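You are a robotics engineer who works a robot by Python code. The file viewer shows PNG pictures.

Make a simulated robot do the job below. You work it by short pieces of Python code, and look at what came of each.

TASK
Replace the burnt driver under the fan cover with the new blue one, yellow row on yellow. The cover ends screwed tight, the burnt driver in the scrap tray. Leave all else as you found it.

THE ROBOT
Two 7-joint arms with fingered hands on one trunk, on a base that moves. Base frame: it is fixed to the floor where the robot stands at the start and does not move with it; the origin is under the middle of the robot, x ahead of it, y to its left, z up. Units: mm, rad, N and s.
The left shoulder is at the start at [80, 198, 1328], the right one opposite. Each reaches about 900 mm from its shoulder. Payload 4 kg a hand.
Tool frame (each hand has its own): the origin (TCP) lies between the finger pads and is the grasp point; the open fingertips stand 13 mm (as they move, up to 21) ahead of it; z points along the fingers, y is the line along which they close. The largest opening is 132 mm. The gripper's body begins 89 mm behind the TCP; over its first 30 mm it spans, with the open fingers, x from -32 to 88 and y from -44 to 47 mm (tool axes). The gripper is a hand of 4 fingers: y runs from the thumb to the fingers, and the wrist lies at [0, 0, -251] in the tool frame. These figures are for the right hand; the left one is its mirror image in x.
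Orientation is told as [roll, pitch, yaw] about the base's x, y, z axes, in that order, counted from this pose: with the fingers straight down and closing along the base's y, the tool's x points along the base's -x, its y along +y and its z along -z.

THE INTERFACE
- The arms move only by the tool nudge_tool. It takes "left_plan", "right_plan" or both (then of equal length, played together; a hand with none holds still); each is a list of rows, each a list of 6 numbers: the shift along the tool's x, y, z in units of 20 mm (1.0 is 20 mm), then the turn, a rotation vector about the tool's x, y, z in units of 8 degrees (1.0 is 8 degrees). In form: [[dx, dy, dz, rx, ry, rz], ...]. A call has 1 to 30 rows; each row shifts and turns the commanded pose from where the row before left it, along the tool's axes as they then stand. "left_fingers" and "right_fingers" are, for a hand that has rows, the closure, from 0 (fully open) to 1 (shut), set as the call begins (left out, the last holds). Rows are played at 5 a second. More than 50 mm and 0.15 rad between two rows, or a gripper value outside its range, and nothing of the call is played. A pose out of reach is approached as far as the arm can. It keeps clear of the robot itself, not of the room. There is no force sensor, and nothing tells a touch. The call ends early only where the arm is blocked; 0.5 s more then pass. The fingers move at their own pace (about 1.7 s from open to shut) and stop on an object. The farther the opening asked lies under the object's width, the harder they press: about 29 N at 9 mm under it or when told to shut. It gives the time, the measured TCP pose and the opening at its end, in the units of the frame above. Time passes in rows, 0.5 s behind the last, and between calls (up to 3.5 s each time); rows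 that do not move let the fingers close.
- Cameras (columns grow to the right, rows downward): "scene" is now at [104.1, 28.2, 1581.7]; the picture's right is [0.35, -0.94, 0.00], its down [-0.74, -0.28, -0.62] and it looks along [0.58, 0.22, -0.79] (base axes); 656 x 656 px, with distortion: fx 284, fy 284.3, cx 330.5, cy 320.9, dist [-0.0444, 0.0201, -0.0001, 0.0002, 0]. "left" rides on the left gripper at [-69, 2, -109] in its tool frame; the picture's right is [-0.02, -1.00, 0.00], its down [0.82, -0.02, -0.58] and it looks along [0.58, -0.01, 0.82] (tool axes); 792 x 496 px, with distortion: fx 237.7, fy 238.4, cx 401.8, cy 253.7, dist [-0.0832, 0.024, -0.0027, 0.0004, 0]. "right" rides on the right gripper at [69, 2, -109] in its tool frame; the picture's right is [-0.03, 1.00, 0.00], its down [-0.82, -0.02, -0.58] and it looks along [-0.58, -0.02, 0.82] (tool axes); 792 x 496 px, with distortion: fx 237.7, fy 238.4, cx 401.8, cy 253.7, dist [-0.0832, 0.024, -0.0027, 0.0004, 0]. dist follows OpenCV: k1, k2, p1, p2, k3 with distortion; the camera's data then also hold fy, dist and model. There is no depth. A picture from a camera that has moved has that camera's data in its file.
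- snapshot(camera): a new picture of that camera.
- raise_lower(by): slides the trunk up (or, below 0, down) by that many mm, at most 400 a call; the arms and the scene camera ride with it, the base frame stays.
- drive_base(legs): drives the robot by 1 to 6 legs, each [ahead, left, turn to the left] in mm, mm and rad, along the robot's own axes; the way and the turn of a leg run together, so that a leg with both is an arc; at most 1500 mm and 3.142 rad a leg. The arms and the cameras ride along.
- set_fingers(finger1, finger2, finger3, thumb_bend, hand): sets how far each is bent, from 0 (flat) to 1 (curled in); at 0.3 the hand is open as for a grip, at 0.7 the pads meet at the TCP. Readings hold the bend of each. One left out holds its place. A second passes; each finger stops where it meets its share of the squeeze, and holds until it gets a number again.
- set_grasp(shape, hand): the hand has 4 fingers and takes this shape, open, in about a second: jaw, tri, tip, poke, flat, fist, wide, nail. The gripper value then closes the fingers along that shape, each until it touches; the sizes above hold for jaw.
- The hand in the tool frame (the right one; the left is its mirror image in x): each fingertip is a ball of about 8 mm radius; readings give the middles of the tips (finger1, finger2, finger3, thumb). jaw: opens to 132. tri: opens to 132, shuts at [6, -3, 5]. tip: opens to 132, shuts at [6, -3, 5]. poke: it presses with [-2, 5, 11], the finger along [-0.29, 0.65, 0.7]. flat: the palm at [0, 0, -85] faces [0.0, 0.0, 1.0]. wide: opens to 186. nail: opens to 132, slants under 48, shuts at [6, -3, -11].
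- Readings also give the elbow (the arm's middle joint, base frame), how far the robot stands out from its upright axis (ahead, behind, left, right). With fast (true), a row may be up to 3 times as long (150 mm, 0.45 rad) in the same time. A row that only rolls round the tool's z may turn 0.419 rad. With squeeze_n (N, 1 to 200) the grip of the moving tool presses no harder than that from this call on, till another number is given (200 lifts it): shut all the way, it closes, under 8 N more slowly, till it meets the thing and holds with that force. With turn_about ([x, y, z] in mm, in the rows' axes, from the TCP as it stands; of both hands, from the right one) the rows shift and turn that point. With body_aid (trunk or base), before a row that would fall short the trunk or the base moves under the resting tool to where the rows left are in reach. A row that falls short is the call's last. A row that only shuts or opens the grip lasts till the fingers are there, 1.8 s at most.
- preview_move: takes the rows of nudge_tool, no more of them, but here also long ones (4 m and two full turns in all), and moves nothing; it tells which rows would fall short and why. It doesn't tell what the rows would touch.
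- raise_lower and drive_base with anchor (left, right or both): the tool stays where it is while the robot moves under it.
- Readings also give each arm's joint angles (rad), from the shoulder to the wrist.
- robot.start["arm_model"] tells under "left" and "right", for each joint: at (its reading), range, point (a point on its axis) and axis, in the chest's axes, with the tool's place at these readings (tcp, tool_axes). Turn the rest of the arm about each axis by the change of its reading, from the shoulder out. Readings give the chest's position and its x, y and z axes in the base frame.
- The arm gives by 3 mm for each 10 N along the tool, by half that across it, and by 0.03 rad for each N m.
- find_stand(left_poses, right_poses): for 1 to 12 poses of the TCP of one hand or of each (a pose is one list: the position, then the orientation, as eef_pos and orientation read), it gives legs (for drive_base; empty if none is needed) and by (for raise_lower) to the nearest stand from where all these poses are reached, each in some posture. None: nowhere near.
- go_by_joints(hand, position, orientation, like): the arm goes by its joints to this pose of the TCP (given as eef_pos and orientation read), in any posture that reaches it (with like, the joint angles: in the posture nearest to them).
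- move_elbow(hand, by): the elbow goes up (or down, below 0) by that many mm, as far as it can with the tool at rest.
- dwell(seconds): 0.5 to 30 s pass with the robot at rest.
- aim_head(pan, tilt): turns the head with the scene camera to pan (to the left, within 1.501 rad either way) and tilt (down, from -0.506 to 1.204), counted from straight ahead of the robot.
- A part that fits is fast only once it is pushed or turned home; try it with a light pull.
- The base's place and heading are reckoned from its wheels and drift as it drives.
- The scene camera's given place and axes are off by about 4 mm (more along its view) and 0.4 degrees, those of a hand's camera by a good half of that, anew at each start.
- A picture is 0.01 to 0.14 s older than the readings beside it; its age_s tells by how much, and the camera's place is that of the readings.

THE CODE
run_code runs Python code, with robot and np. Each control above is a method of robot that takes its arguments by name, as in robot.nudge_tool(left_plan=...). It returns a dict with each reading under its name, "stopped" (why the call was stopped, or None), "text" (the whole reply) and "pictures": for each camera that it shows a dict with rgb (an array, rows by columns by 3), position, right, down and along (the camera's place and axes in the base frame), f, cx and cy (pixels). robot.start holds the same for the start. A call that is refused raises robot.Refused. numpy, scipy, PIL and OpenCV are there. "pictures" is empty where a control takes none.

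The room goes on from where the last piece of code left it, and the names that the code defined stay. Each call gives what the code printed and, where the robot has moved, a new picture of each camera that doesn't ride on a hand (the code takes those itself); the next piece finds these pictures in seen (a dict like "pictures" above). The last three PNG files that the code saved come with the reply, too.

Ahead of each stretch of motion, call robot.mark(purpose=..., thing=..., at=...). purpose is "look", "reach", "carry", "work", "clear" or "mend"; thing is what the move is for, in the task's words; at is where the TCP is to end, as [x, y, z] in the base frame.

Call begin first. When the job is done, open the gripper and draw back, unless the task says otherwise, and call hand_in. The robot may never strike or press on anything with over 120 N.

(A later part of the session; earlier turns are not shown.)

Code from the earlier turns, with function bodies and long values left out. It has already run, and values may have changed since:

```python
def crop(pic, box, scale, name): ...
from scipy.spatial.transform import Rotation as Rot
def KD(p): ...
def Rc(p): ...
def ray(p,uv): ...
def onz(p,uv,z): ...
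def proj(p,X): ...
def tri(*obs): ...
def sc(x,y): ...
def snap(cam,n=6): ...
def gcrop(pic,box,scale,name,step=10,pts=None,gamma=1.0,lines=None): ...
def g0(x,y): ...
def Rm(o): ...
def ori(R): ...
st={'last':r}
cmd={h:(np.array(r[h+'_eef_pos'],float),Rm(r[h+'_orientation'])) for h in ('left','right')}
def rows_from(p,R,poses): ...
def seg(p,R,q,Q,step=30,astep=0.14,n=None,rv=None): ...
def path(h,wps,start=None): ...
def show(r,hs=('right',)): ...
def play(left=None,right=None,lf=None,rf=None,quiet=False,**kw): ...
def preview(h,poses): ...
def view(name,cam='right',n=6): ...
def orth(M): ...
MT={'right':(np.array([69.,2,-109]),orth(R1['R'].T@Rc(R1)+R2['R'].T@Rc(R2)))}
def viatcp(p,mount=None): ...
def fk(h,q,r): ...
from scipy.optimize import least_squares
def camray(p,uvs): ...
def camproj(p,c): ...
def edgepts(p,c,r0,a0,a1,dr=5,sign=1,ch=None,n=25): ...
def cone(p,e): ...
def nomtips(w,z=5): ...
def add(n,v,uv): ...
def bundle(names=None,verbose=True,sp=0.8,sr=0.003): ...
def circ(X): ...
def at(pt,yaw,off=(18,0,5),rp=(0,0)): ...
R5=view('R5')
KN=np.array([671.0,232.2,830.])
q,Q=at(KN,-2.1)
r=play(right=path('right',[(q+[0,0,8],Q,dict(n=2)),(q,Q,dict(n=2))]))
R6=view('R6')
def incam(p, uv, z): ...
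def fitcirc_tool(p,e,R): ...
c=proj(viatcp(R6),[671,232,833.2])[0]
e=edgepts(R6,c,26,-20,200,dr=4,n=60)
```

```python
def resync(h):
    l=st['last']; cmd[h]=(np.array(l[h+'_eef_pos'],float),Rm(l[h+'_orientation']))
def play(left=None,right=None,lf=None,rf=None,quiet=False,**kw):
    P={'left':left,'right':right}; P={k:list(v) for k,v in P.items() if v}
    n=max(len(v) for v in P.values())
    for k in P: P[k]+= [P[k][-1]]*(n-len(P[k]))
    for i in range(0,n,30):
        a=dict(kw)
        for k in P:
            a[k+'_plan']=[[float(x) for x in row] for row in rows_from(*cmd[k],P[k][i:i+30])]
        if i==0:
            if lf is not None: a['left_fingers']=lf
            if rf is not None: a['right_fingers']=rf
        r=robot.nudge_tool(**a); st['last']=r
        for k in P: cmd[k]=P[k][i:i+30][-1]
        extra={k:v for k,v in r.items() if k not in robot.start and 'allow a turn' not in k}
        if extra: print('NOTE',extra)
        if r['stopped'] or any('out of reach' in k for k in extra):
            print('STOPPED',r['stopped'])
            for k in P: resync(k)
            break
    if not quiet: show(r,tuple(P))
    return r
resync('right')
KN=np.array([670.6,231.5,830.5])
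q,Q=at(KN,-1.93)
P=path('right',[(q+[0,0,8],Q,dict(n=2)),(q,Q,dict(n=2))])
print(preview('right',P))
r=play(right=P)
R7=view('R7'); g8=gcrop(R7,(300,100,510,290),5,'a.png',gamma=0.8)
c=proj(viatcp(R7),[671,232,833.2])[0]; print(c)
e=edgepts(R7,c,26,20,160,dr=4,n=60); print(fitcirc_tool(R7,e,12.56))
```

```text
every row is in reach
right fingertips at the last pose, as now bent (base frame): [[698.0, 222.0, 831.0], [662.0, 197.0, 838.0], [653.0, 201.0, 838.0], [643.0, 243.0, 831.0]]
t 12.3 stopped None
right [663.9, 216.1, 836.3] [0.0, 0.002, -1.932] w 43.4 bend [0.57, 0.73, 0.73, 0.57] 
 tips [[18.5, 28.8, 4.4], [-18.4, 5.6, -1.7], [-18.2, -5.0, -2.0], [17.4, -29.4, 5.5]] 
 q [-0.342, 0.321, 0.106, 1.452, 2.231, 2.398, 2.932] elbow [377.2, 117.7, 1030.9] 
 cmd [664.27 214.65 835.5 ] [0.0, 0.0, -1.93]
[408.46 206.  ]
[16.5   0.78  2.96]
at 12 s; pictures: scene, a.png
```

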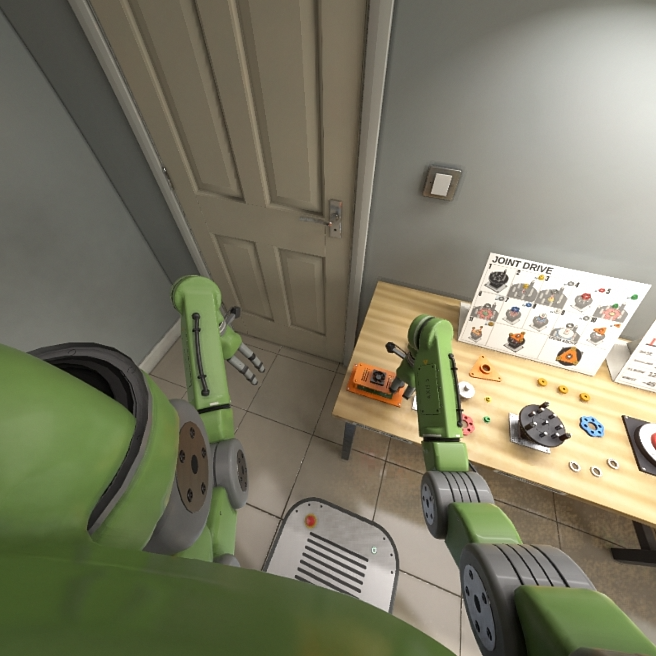

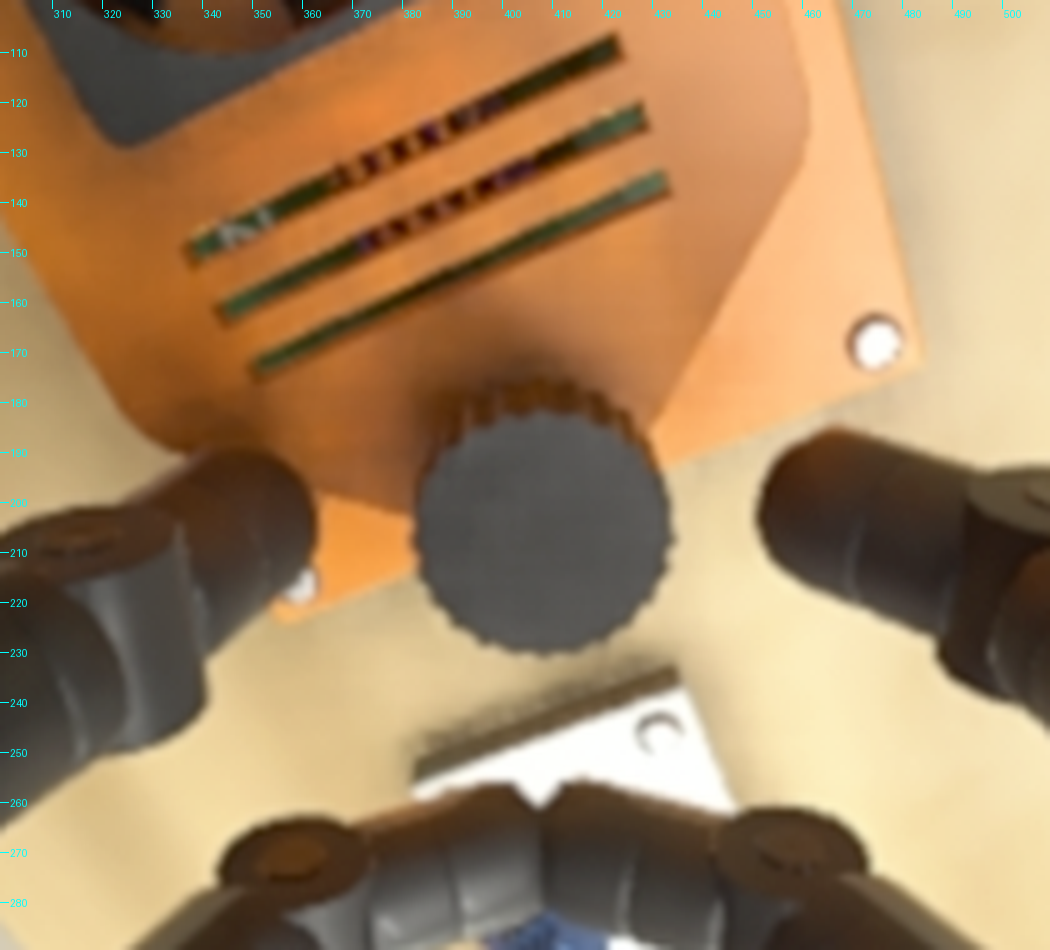

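```python
def toolshift(h,d,n=1):
    p,R=cmd[h]; return seg(p,R,p+R@np.array(d,float),R,n=n)
r=play(right=toolshift('right',[-1.4,0.6,1.3]),quiet=True)
r=robot.set_fingers(finger1=0.7,thumb_bend=0.7,hand='right'); st['last']=r; show(r)
R8=view('R8'); g8=gcrop(R8,(300,100,510,290),5,'a.png',gamma=0.8)
e=edgepts(R8,(407,205),26,40,140,dr=4,n=60); print(fitcirc_tool(R8,e,12.56))
```

```text
t 14.0 stopped None
right [665.1, 214.4, 838.1] [-0.001, 0.009, -1.93] w 21.4 bend [0.63, 0.73, 0.73, 0.66] 
 tips [[18.3, 16.9, 7.8], [-18.4, 5.6, -1.7], [-18.2, -5.0, -2.0], [17.9, -18.6, 8.2]] 
 q [-0.335, 0.326, 0.108, 1.45, 2.239, 2.402, 2.923] elbow [380.2, 114.5, 1029.5] 
 cmd [664.34 213.13 834.2 ] [0.0, 0.0, -1.93]
[18.22 -0.55  2.43]
at 14 s; pictures: scene, a.png
```

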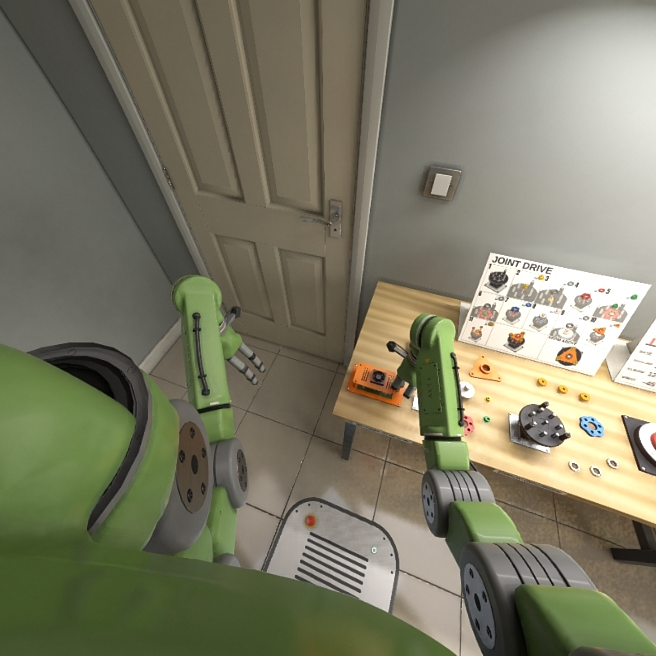

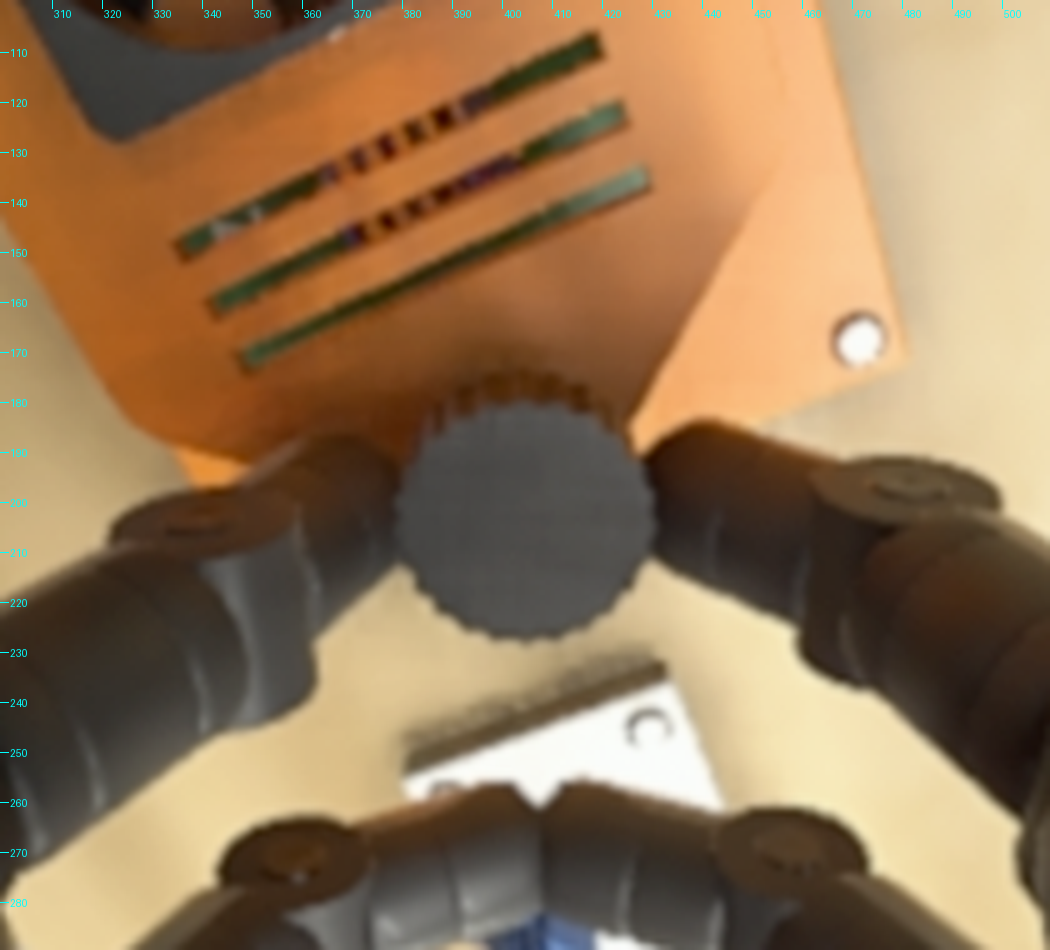

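```python
def screw(h,ang,dz,off=(18.1,-0.3,5),step=0.145,dz0=0):
    p,R=cmd[h]; off=np.array(off,float); c=p+R@off; n=int(np.ceil(abs(ang)/step)); out=[]
    for i in range(1,n+1):
        Q=Rot.from_rotvec([0,0,ang*i/n]).as_matrix()@R
        out.append((c+[0,0,dz*i/n+dz0*min(1,i/2)]-Q@off,Q))
    return out
grip_knob=cmd['right']
P=screw('right',5.6,3,dz0=1.2); print(preview('right',P[:30]))
P=screw('right',1.57,0.6,dz0=1.2)
robot.mark(purpose="work",thing="fan cover screw",at=[float(x) for x in P[-1][0]])
r=play(right=P)
R9=view('R9'); g8=gcrop(R9,(300,100,510,290),5,'a.png',gamma=0.8)
e=edgepts(R9,(404,203),26,40,140,dr=4,n=60); print(fitcirc_tool(R9,e,12.56))
def knurl(p,c=(404.5,202.5)):
    G=p['rgb'].astype(float).mean(2); a=np.radians(np.arange(40,141,2.5))
    e=edgepts(p,c,25.5,40,140,dr=3,n=101); X=np.array([incam(p,uv,2.4) for uv in e]); cc=circ(X); 
    an=np.arctan2(X[:,1]-cc[1],X[:,0]-cc[0]); rr=np.linalg.norm(X[:,:2]-cc[:2],axis=1)-cc[2]
    return [(N,round(abs((rr*np.exp(1j*N*an)).mean()),3),round(np.angle((rr*np.exp(1j*N*an)).mean()),2)) for N in (18,20,22,24,26,28)]
print(knurl(R8)); print(knurl(R9))
```

```text
every row is in reach
right fingertips at the last pose, as now bent (base frame): [[659.0, 219.0, 831.0], [641.0, 253.0, 841.0], [648.0, 260.0, 841.0], [683.0, 245.0, 831.0]]
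t 16.6 stopped None
right [697.3, 220.4, 838.1] [0.001, -0.017, -0.363] w 10.3 bend [0.65, 0.73, 0.73, 0.7] 
 tips [[18.3, 14.7, 8.4], [-18.4, 5.6, -1.7], [-18.2, -5.0, -2.0], [16.5, -10.2, 9.4]] 
 q [-0.337, 0.363, 0.206, 1.272, 2.288, 2.3, 1.428] elbow [402.7, 124.3, 1045.7] 
 cmd [687.47 224.08 836.  ] [0.0, 0.0, -0.36]
[  76.9    -0.76 -103.93]
[(18, np.float64(0.014), np.float64(-2.98)), (20, np.float64(0.018), np.float64(-2.26)), (22, np.float64(0.048), np.float64(0.12)), (24, np.float64(0.083), np.float64(0.31)), (26, np.float64(0.034), np.float64(0.28)), (28, np.float64(0.013), np.float64(-2.4))]
[(18, np.float64(0.046), np.float64(1.39)), (20, np.float64(0.066), np.float64(-1.44)), (22, np.float64(0.05), np.float64(-1.06)), (24, np.float64(0.081), np.float64(2.32)), (26, np.float64(0.194), np.float64(2.8)), (28, np.float64(0.135), np.float64(-2.92))]
at 17 s; pictures: scene, a.png
```

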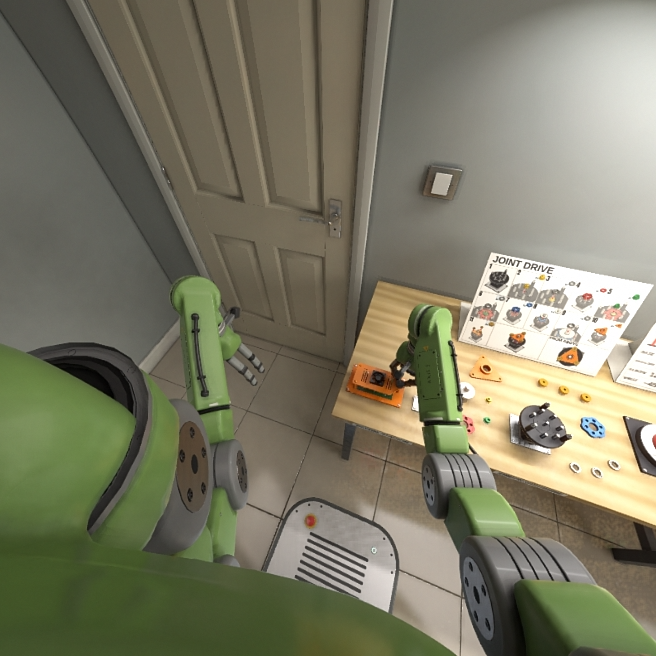

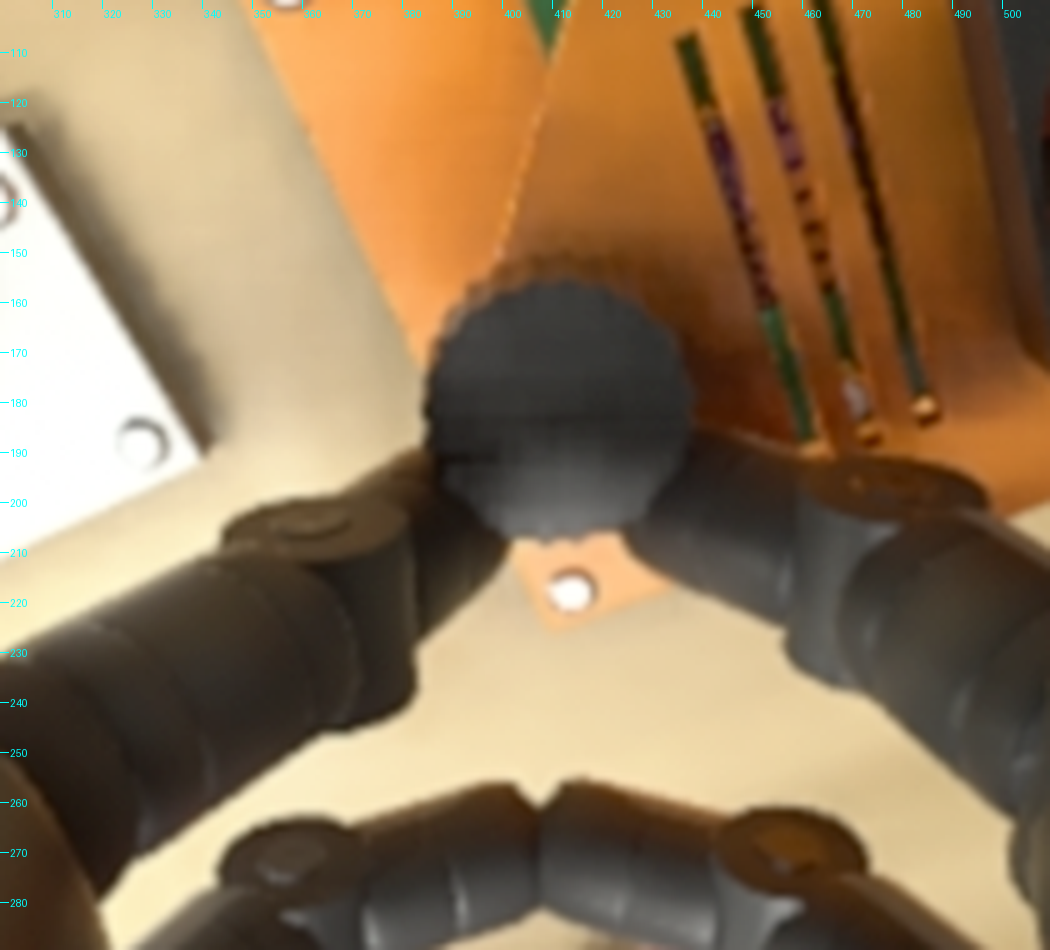

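```python
print(r['text'][r['text'].find('right_eef'):])
R9b=view('R9b',n=10); g9=gcrop(R9b,(370,135,455,225),12,'a.png',gamma=0.55)
g10=gcrop(R7,(365,160,450,250),12,'b.png',gamma=0.55)
gcrop(R9b,(0,0,792,496),1.5,'c.png',50)
```

```text
right_eef_pos: [697.3, 220.4, 838.1]
right_orientation: [0.001, -0.017, -0.363]
right_grip_width: 10.3
right_shape: fingers
right_bend: [0.65, 0.73, 0.73, 0.7]
right_fingertips: [[18.3, 14.7, 8.4], [-18.4, 5.6, -1.7], [-18.2, -5.0, -2.0], [16.5, -10.2, 9.4]]
right_joint angles: [-0.337, 0.363, 0.206, 1.272, 2.288, 2.3, 1.428]
right_elbow: [402.7, 124.3, 1045.7]
right joints allow a turn about the tool's z of: [1.571, -4.538]
trunk travel left (down, up): [-736.0, 104.0]
robot x, y, heading: [153.0, 263.1, -0.001]
stands out: [600.0, 275.0, 476.0, 284.0]
chest position: [158.8, 261.1, 1325.6]
chest axes: [[1.0, -0.0024, -0.0058], [0.0024, 1.0, 0.0001], [0.0058, -0.0001, 1.0]]
head pan, tilt: [0.36, 0.901]
at 17 s; pictures: a.png, b.png, c.png
```

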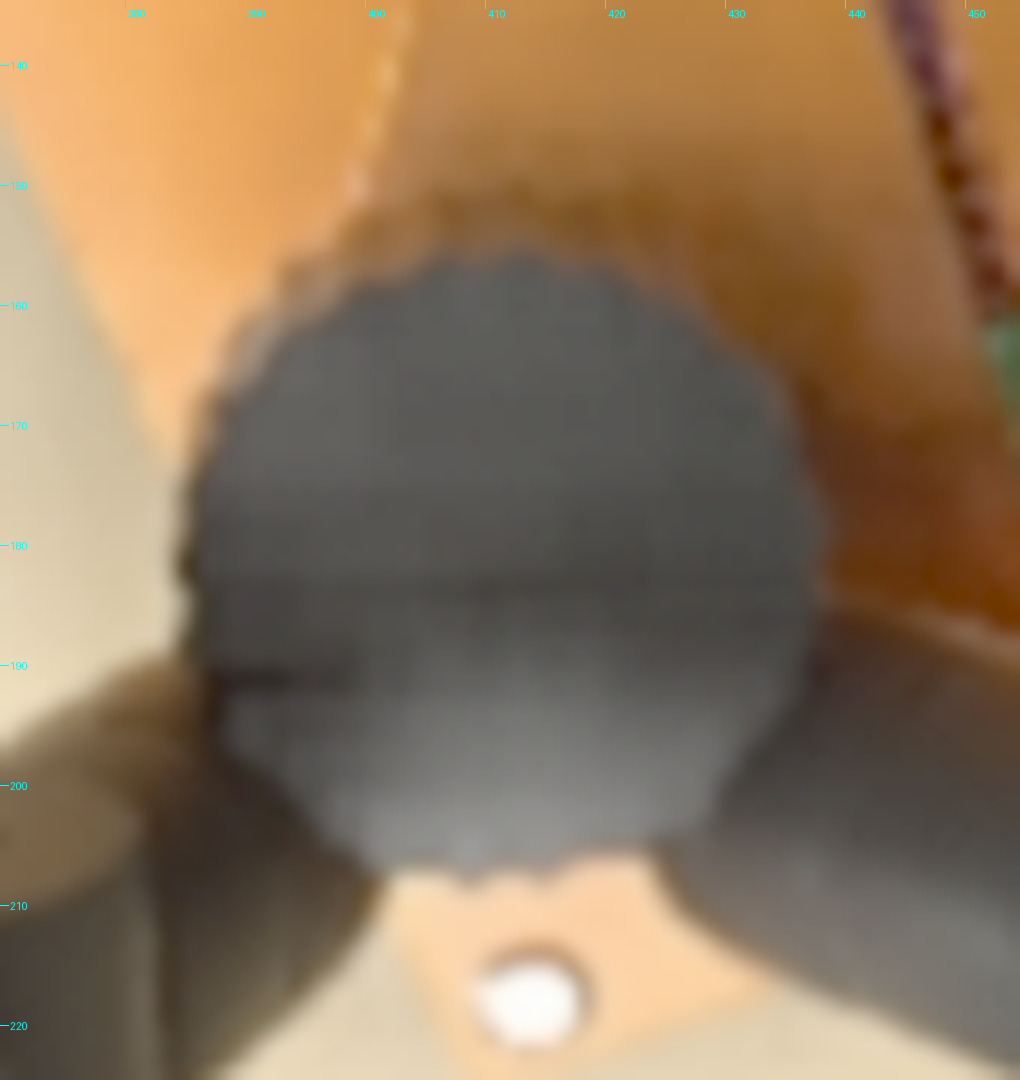

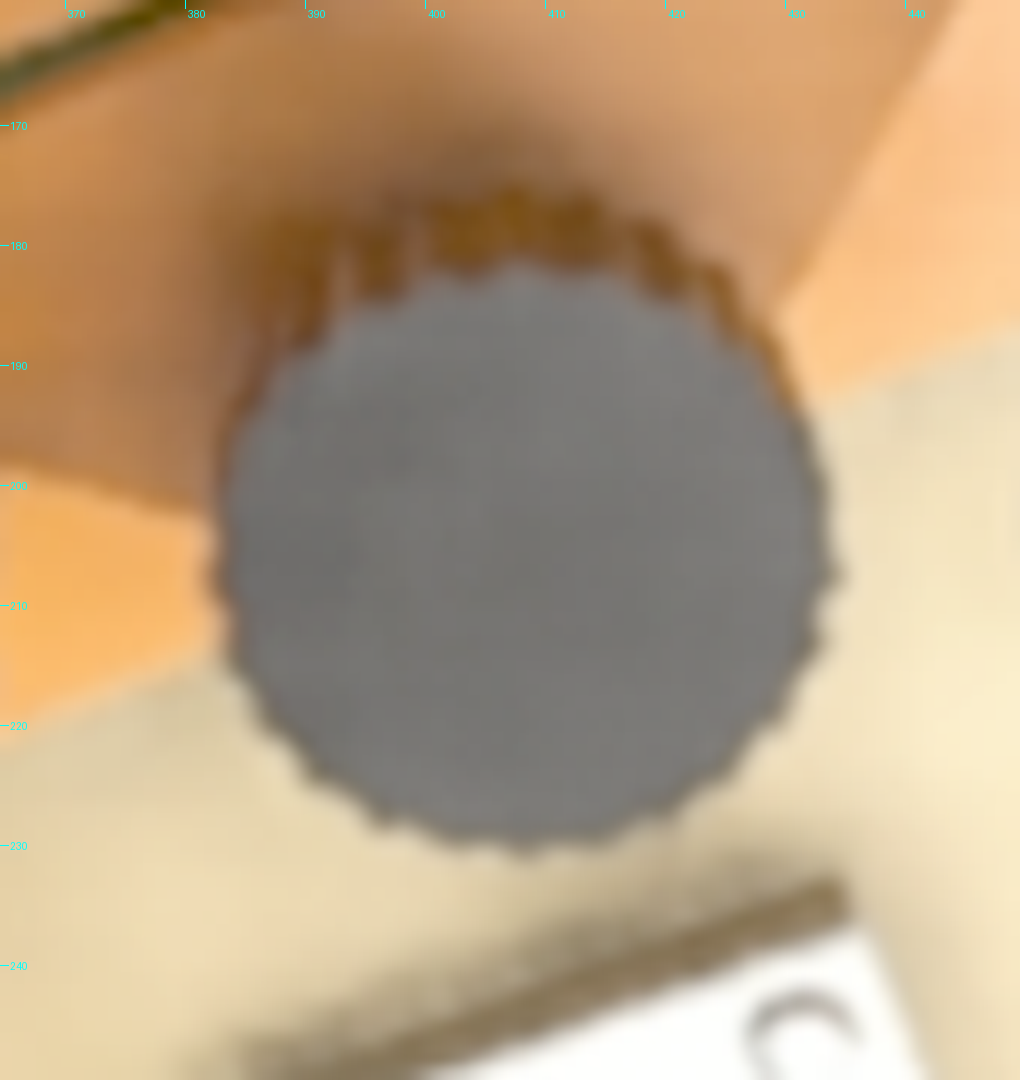

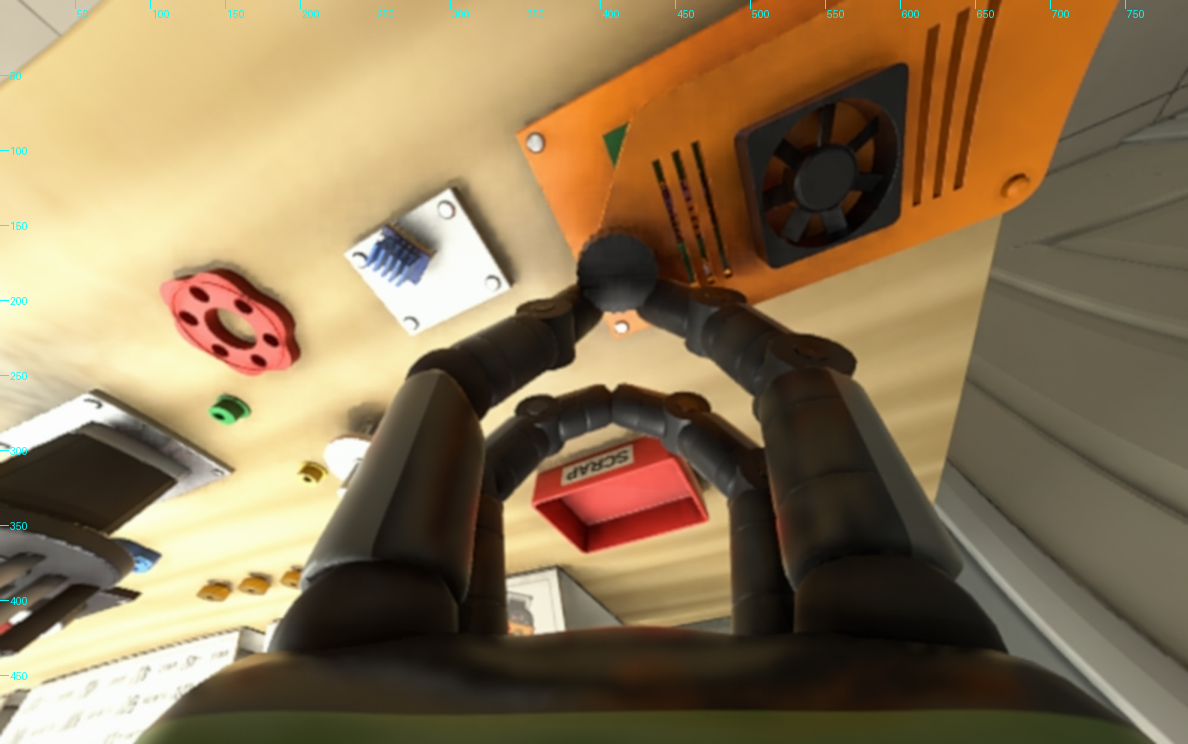

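```python
ga=gcrop(R9b,(220,50,620,250),3,'a.png',20)
gb=gcrop(R7,(250,0,510,280),4,'b.png',20)
```

```text
at 17 s; pictures: a.png, b.png
```

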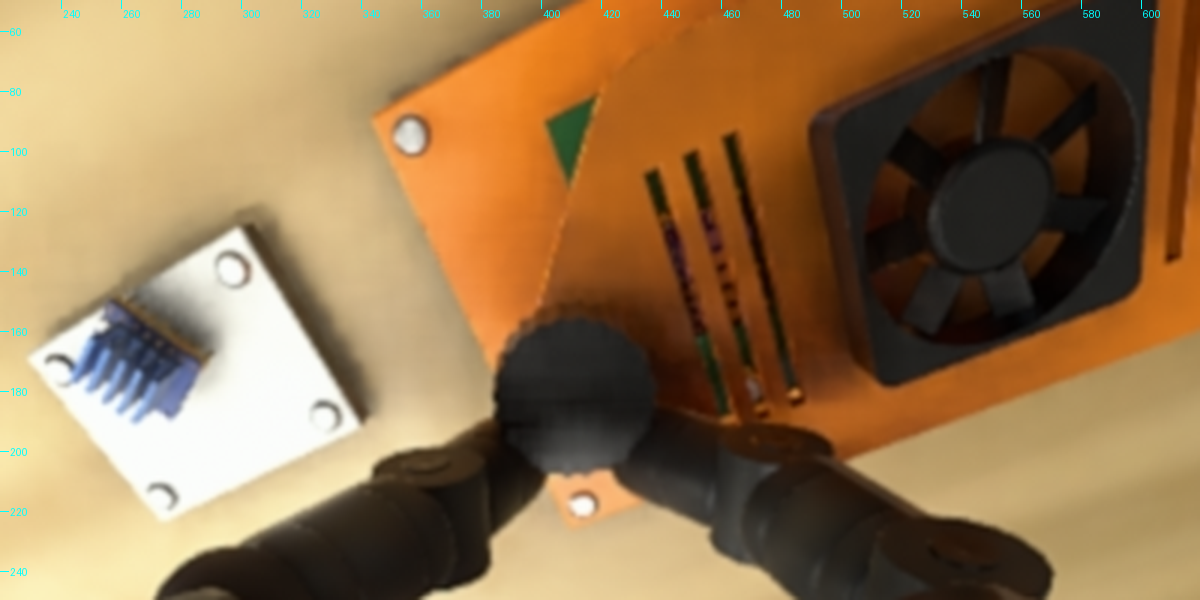

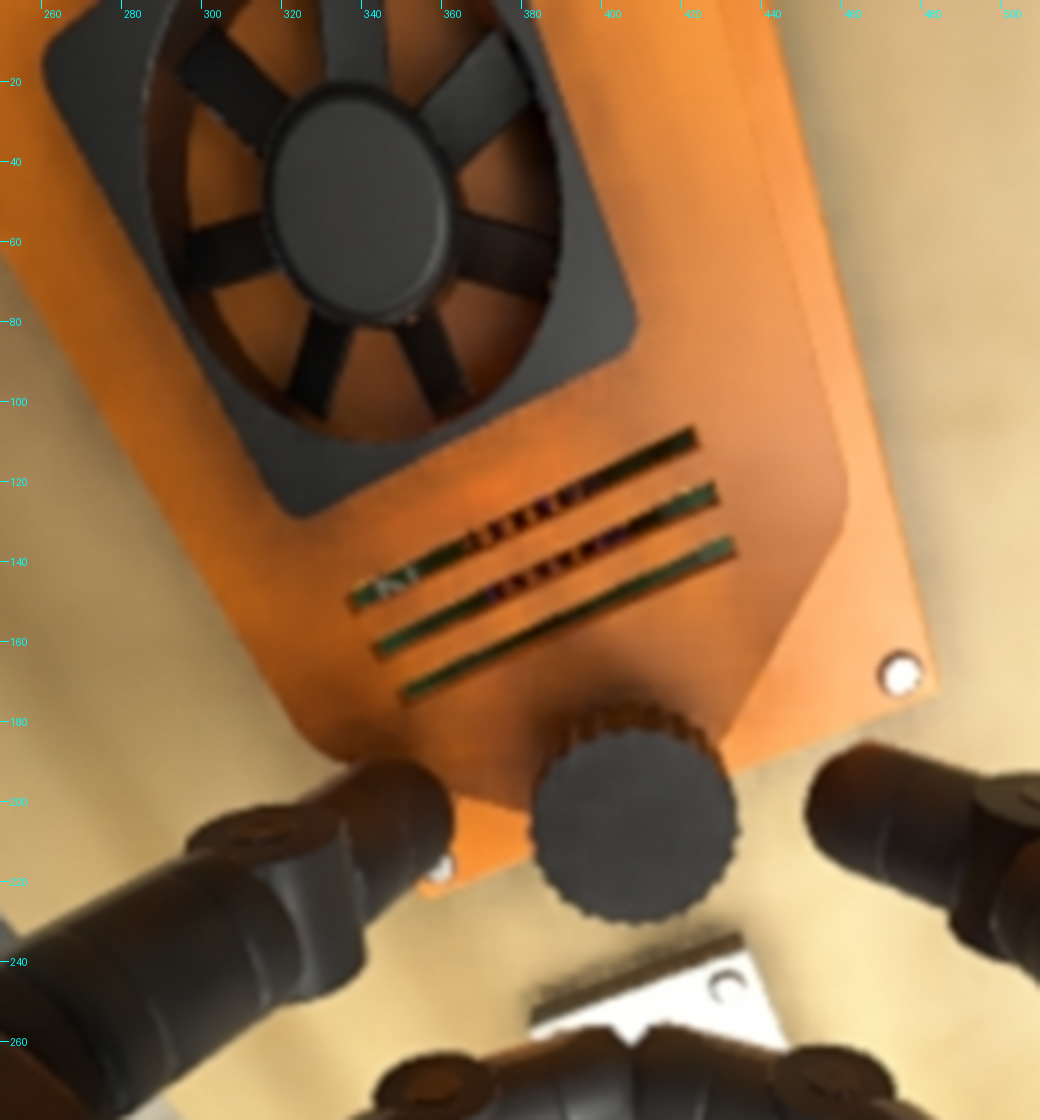

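```python
for n,b in [('fan',(991,205)),('scr fr',(411,135)),('scr br',(583,504)),('s1f',(652,170)),('s3f',(730,133)),('s3b',(798,403)),('pad fl',(242,225)),('pad bl',(362,425)),('pad br',(164,521)),('pad fr',(27,356)),('pad s fl',(232,269)),('pad s bl',(325,415))]:
    add(n,'R9b',ga(*b))
for n,b in [('fan',(360,205)),('scr br',(900,673)),('s1f',(402,697)),('s1b',(734,544)),('s3f',(350,604)),('s3b',(696,435)),('pad bl',(749,950)),('pad s bl',(728,987)),('knob',(634,825))]:
    add(n,'R7',gb(*b))
PV,PT=bundle()
def fitcirc_w(P,uvs,R=None,z=None):
    def f(x):
        X=np.array([onz(P,uv,x[2] if z is None else z) for uv in uvs]); return np.linalg.norm(X[:,:2]-x[:2],axis=1)-(R if z is None else x[2])
    return least_squares(f,[671,232,833 if z is None else 12],loss='soft_l1',f_scale=.3).x
t7=[(515,263),(625,277),(708,316),(775,390),(826,490),(843,573),(822,642),(787,720),(735,778),(668,822),(600,848),(527,857),(452,848),(378,828),(308,778),(262,715),(224,640),(207,572),(345,320),(420,281)]
t9=[(520,244),(600,257),(447,253),(365,284),(298,325),(255,395),(200,470),(178,560),(690,290),(770,385),(828,510),(470,888),(545,888),(385,872),(310,820),(830,590)]
for P,g,tt in ((PV['R7'],g10,t7),(PV['R9b'],g9,t9)):
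    uv=[g(*x) for x in tt]; print(fitcirc_w(P,uv,z=833.2),fitcirc_w(P,uv,R=12.6))
    c=fitcirc_w(P,uv,z=833.2)
    print([round(float(np.degrees(np.arctan2(*(onz(P,u,833.2)[:2]-c[:2])[::-1]))%15),1) for u in uv])
```

```text
cost 32.320582132785255 ball 7.825175810688593
right mount [  63.84   -1.3  -104.25] [-0.0001, 0.009, -0.002]
R1 [0.1  0.49 0.16] [0.0011, -0.0, -0.0001]
R2 [-0.35 -0.72 -0.1 ] [-0.0007, -0.0006, 0.0025]
R4 [0.05 0.72 0.31] [-0.0004, -0.001, 0.0006]
R7 [-0.02 -0.04 -0.62] [-0.0005, -0.0002, 0.0015]
R9b [ 0.21 -0.45  0.22] [0.0008, 0.0022, -0.0054]
knob [671.   232.69 833.82] {'R1': 0.3, 'R2': 0.1, 'R4': 0.2, 'R7': 0.3}
fan [669.23 297.27 829.7 ] {'R1': 0.3, 'R2': 0.4, 'R4': 0.3, 'R9b': 0.3, 'R7': 0.4}
scr fr [628.91 218.02 783.61] {'R1': 0.2, 'R2': 0.3, 'R4': 0.2, 'R9b': 0.3}
scr br [714.15 220.1  782.83] {'R1': 0.4, 'R2': 0.0, 'R4': 0.0, 'R9b': 0.2, 'R7': 0.3}
s1f [648.32 254.22 820.98] {'R1': 0.1, 'R2': 0.2, 'R4': 0.4, 'R9b': 0.2, 'R7': 0.6}
s1b [692.47 255.3  820.22] {'R1': 0.1, 'R2': 0.2, 'R4': 0.2, 'R7': 0.3}
s3f [647.98 266.3  820.56] {'R1': 0.1, 'R2': 0.2, 'R4': 0.4, 'R9b': 0.2, 'R7': 0.1}
s3b [692.21 267.35 819.72] {'R1': 0.3, 'R2': 0.2, 'R4': 0.3, 'R9b': 0.2, 'R7': 0.3}
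pad fl [629.01 179.71 784.65] {'R1': 0.2, 'R2': 0.2, 'R4': 0.0, 'R9b': 0.2}
pad bl [675.44 180.29 783.82] {'R1': 0.3, 'R2': 0.2, 'R4': 0.1, 'R9b': 0.4, 'R7': 0.2}
pad br [677.57 118.37 781.38] {'R1': 0.1, 'R2': 0.2, 'R9b': 0.2}
pad fr [630.78 119.2  784.93] {'R1': 0.2, 'R2': 0.4, 'R9b': 0.3}
pad s fl [635.03 173.8  785.74] {'R1': 0.1, 'R2': 0.7, 'R4': 0.4, 'R9b': 0.6}
pad s bl [669.32 174.6  785.35] {'R1': 0.4, 'R2': 0.3, 'R4': 0.2, 'R9b': 0.3, 'R7': 0.1}
[670.53 231.42  12.7 ] [670.65 231.78 834.05]
[10.4, 6.4, 5.4, 2.1, 10.5, 9.0, 10.1, 8.1, 7.9, 7.4, 8.5, 9.4, 9.8, 10.0, 8.2, 7.4, 5.4, 6.7, 11.4, 11.8]
[672.59 232.43  12.67] [672.39 232.48 833.8 ]
[6.7, 8.4, 3.7, 3.1, 1.2, 14.9, 1.2, 2.5, 7.5, 1.3, 6.6, 1.9, 0.8, 0.8, 13.5, 7.2]
at 17 s; pictures: none, as the robot has not moved
```

```python
KA=np.array([670.7,231.6])
robot.mark(purpose="mend",thing="fan cover screw",at=[670.7,231.6,836.0])
r=play(right=[cmd['right']]*4,rf=0.69)
R10=view('R10'); gcrop(R10,(250,80,560,320),3.5,'a.png',20,gamma=.8)
```

```text
t 19.0 stopped None
right [688.0, 224.5, 837.3] [-0.001, 0.002, -0.361] w 41.1 bend [0.57, 0.57, 0.57, 0.58] 
 tips [[18.2, 28.4, 4.7], [-17.9, 29.6, 4.8], [-17.9, -29.6, 4.7], [17.9, -29.3, 4.8]] 
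 q [-0.342, 0.361, 0.202, 1.265, 2.293, 2.313, 1.421] elbow [401.3, 120.0, 1048.2] 
 cmd [687.47 224.08 836.  ] [0.0, 0.0, -0.36]
at 19 s; pictures: scene, a.png
```

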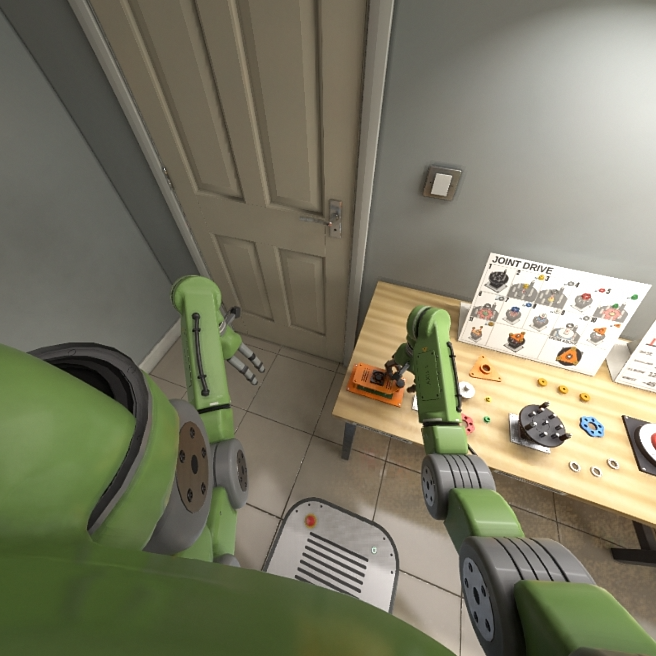

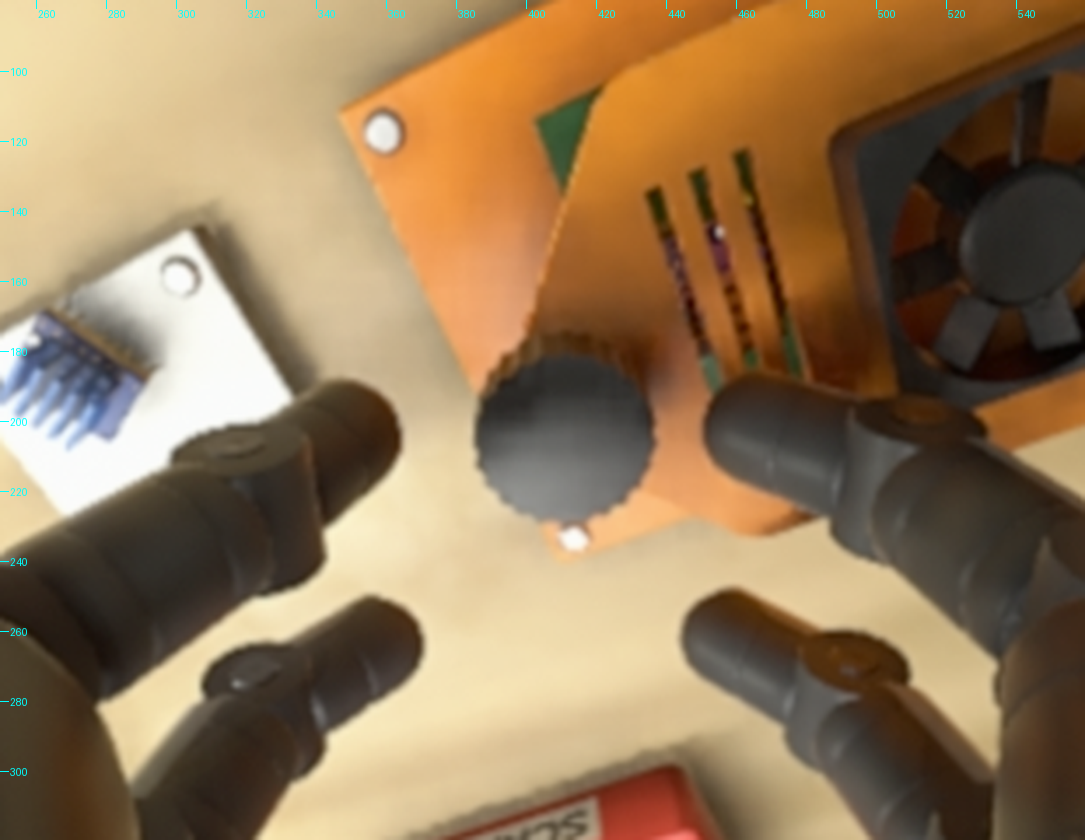

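```python
e=edgepts(R10,(411,204),25.5,10,170,dr=4,n=60); print(fitcirc_tool(R10,e,12.56))
P=path('right',[([670.3,231.6,836.0],[0,0,-0.9],dict(n=4)),([670.3,231.0,835.3],[0,0,-1.88],dict(n=7))])
print(preview('right',P))
r=play(right=P)
R11=view('R11'); g=gcrop(R11,(320,150,500,300),6,'a.png',10,gamma=.8)
c=camproj(R11,MT['right'][1].T@(np.array([0,0,2.5])-MT['right'][0]))[0]; print(c)
e=edgepts(R11,c,23.5,10,170,dr=4,n=60); print(fitcirc_tool(R11,e,12.56))
```

```text
[16.36  2.16  4.46]
every row is in reach
right fingertips at the last pose, as now bent (base frame): [[704.0, 240.0, 831.0], [693.0, 206.0, 831.0], [637.0, 223.0, 831.0], [648.0, 258.0, 831.0]]
t 21.6 stopped None
right [670.1, 231.7, 836.2] [0.0, 0.0, -1.88] w 41.1 bend [0.57, 0.57, 0.57, 0.58] 
 tips [[18.2, 28.4, 4.7], [-17.9, 29.6, 4.8], [-17.9, -29.6, 4.7], [18.3, -28.1, 4.9]] 
 q [-0.37, 0.358, 0.11, 1.395, 2.258, 2.363, 2.934] elbow [384.7, 125.9, 1035.9] 
 cmd [670.3 231.  835.3] [0.0, 0.0, -1.88]
[406.95 237.59]
[-7.57  0.91  7.57]
at 22 s; pictures: scene, a.png
```

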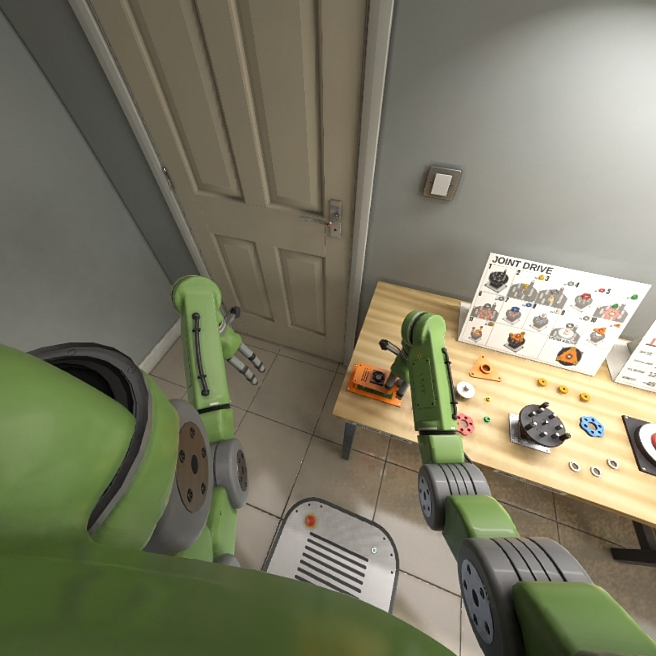

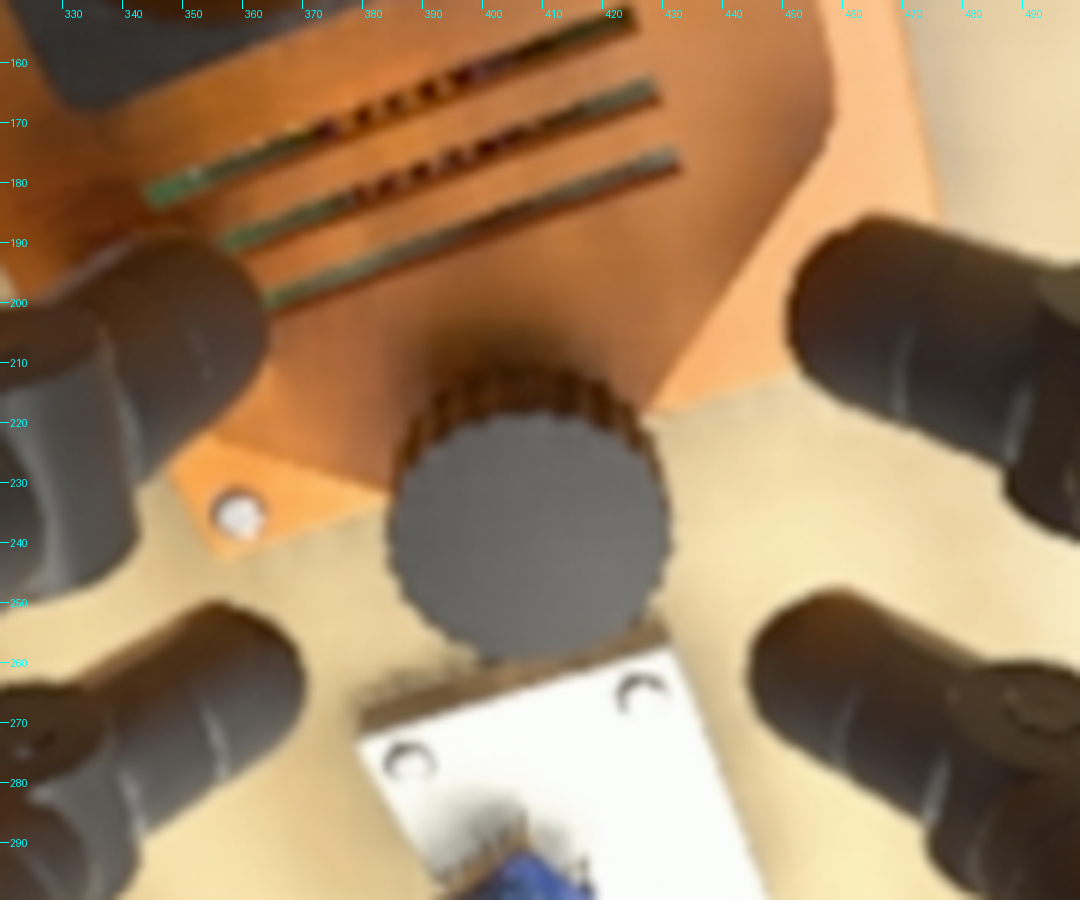

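```python
print(incam(R11,g(529.5,537),2.7))
robot.mark(purpose="reach",thing="fan cover screw",at=[670.7,231.0,835.3])
r=play(right=toolshift('right',[-0.6,0.5,0]),rf=1.0)
R12=view('R12',n=10); g=gcrop(R12,(350,170,470,290),9,'a.png',10,gamma=.6)
```

```text
[-1.04  0.45  2.7 ]
t 23.7 stopped None
right [669.7, 232.3, 837.4] [-0.002, 0.004, -1.879] w 0.0 bend [0.7, 0.7, 0.7, 0.7] 
 tips [[17.9, 8.3, 6.1], [-17.3, 7.1, 6.2], [-17.7, -7.4, 5.5], [17.8, -7.4, 5.6]] 
 q [-0.367, 0.36, 0.11, 1.393, 2.258, 2.367, 2.929] elbow [387.7, 122.2, 1036.5] 
 cmd [670.59 230.28 835.3 ] [0.0, 0.0, -1.88]
at 24 s; pictures: scene, a.png
```

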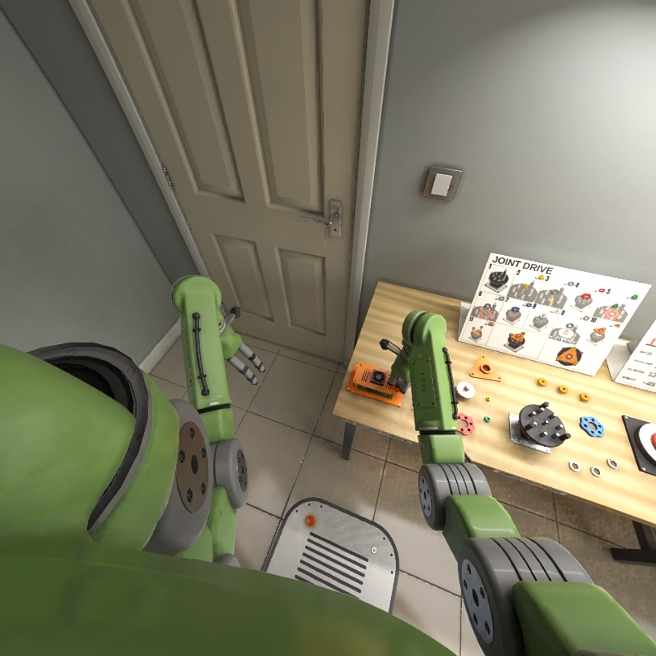

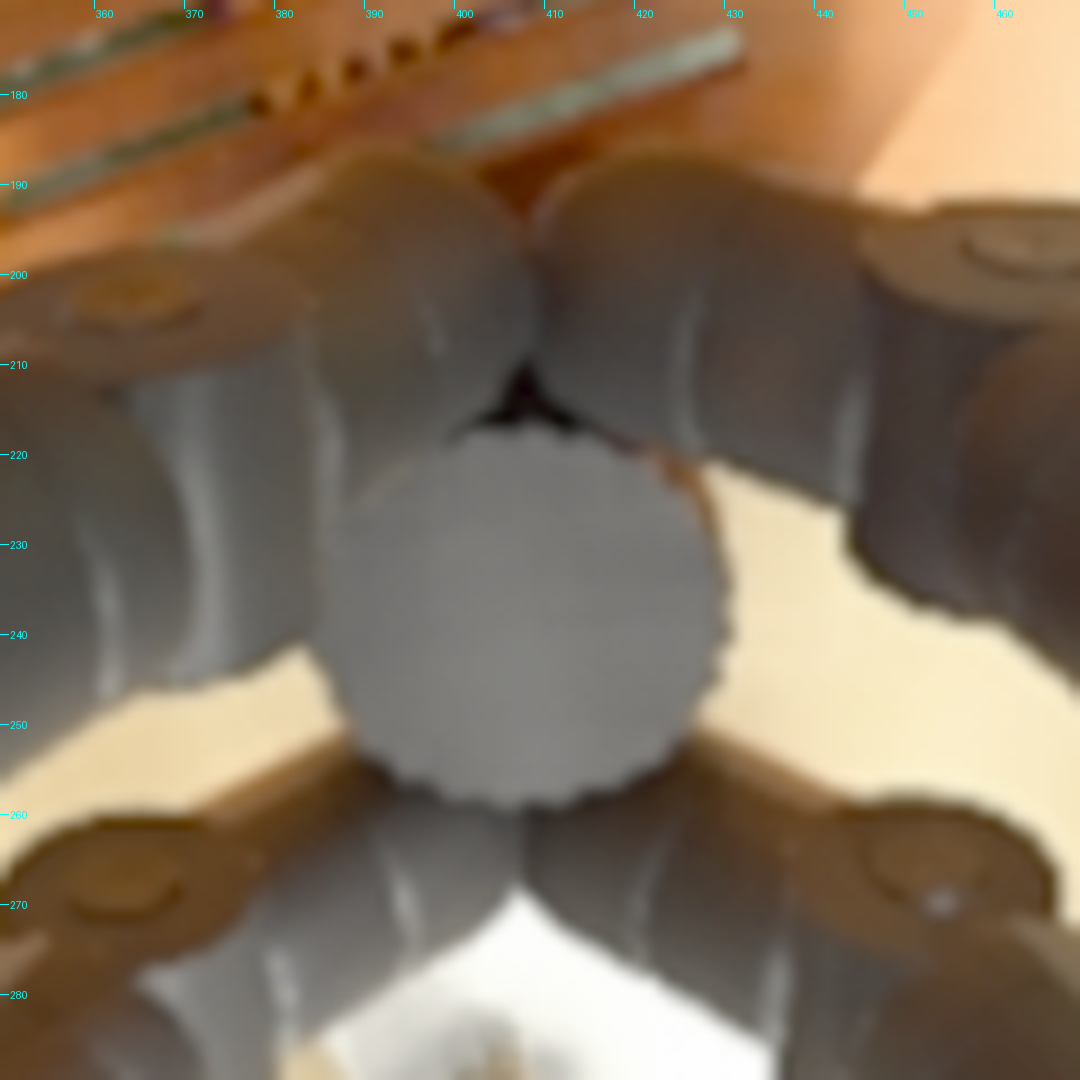

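```python
def roll(h,ang,dz=0,step=0.145): return screw(h,ang,dz,off=(0,0,0),step=step)
P=roll('right',np.radians(97.5),0.5)
robot.mark(purpose="work",thing="fan cover screw",at=[float(x) for x in P[-1][0]])
r=play(right=P)
R13=view('R13',n=10); g=gcrop(R13,(350,170,470,290),9,'a.png',10,gamma=.6)
```

```text
t 26.6 stopped None
right [671.6, 231.6, 835.4] [-0.001, 0.003, -0.176] w 0.0 bend [0.71, 0.71, 0.71, 0.7] 
 tips [[17.0, 5.6, 4.1], [-17.8, 5.6, 5.1], [-17.7, -4.4, 4.7], [18.5, -3.0, 3.8]] 
 q [-0.368, 0.293, 0.258, 1.288, 2.279, 2.334, 1.25] elbow [386.4, 121.7, 1041.8] 
 cmd [670.59 230.28 835.8 ] [0.0, 0.0, -0.178]
at 27 s; pictures: scene, a.png
```

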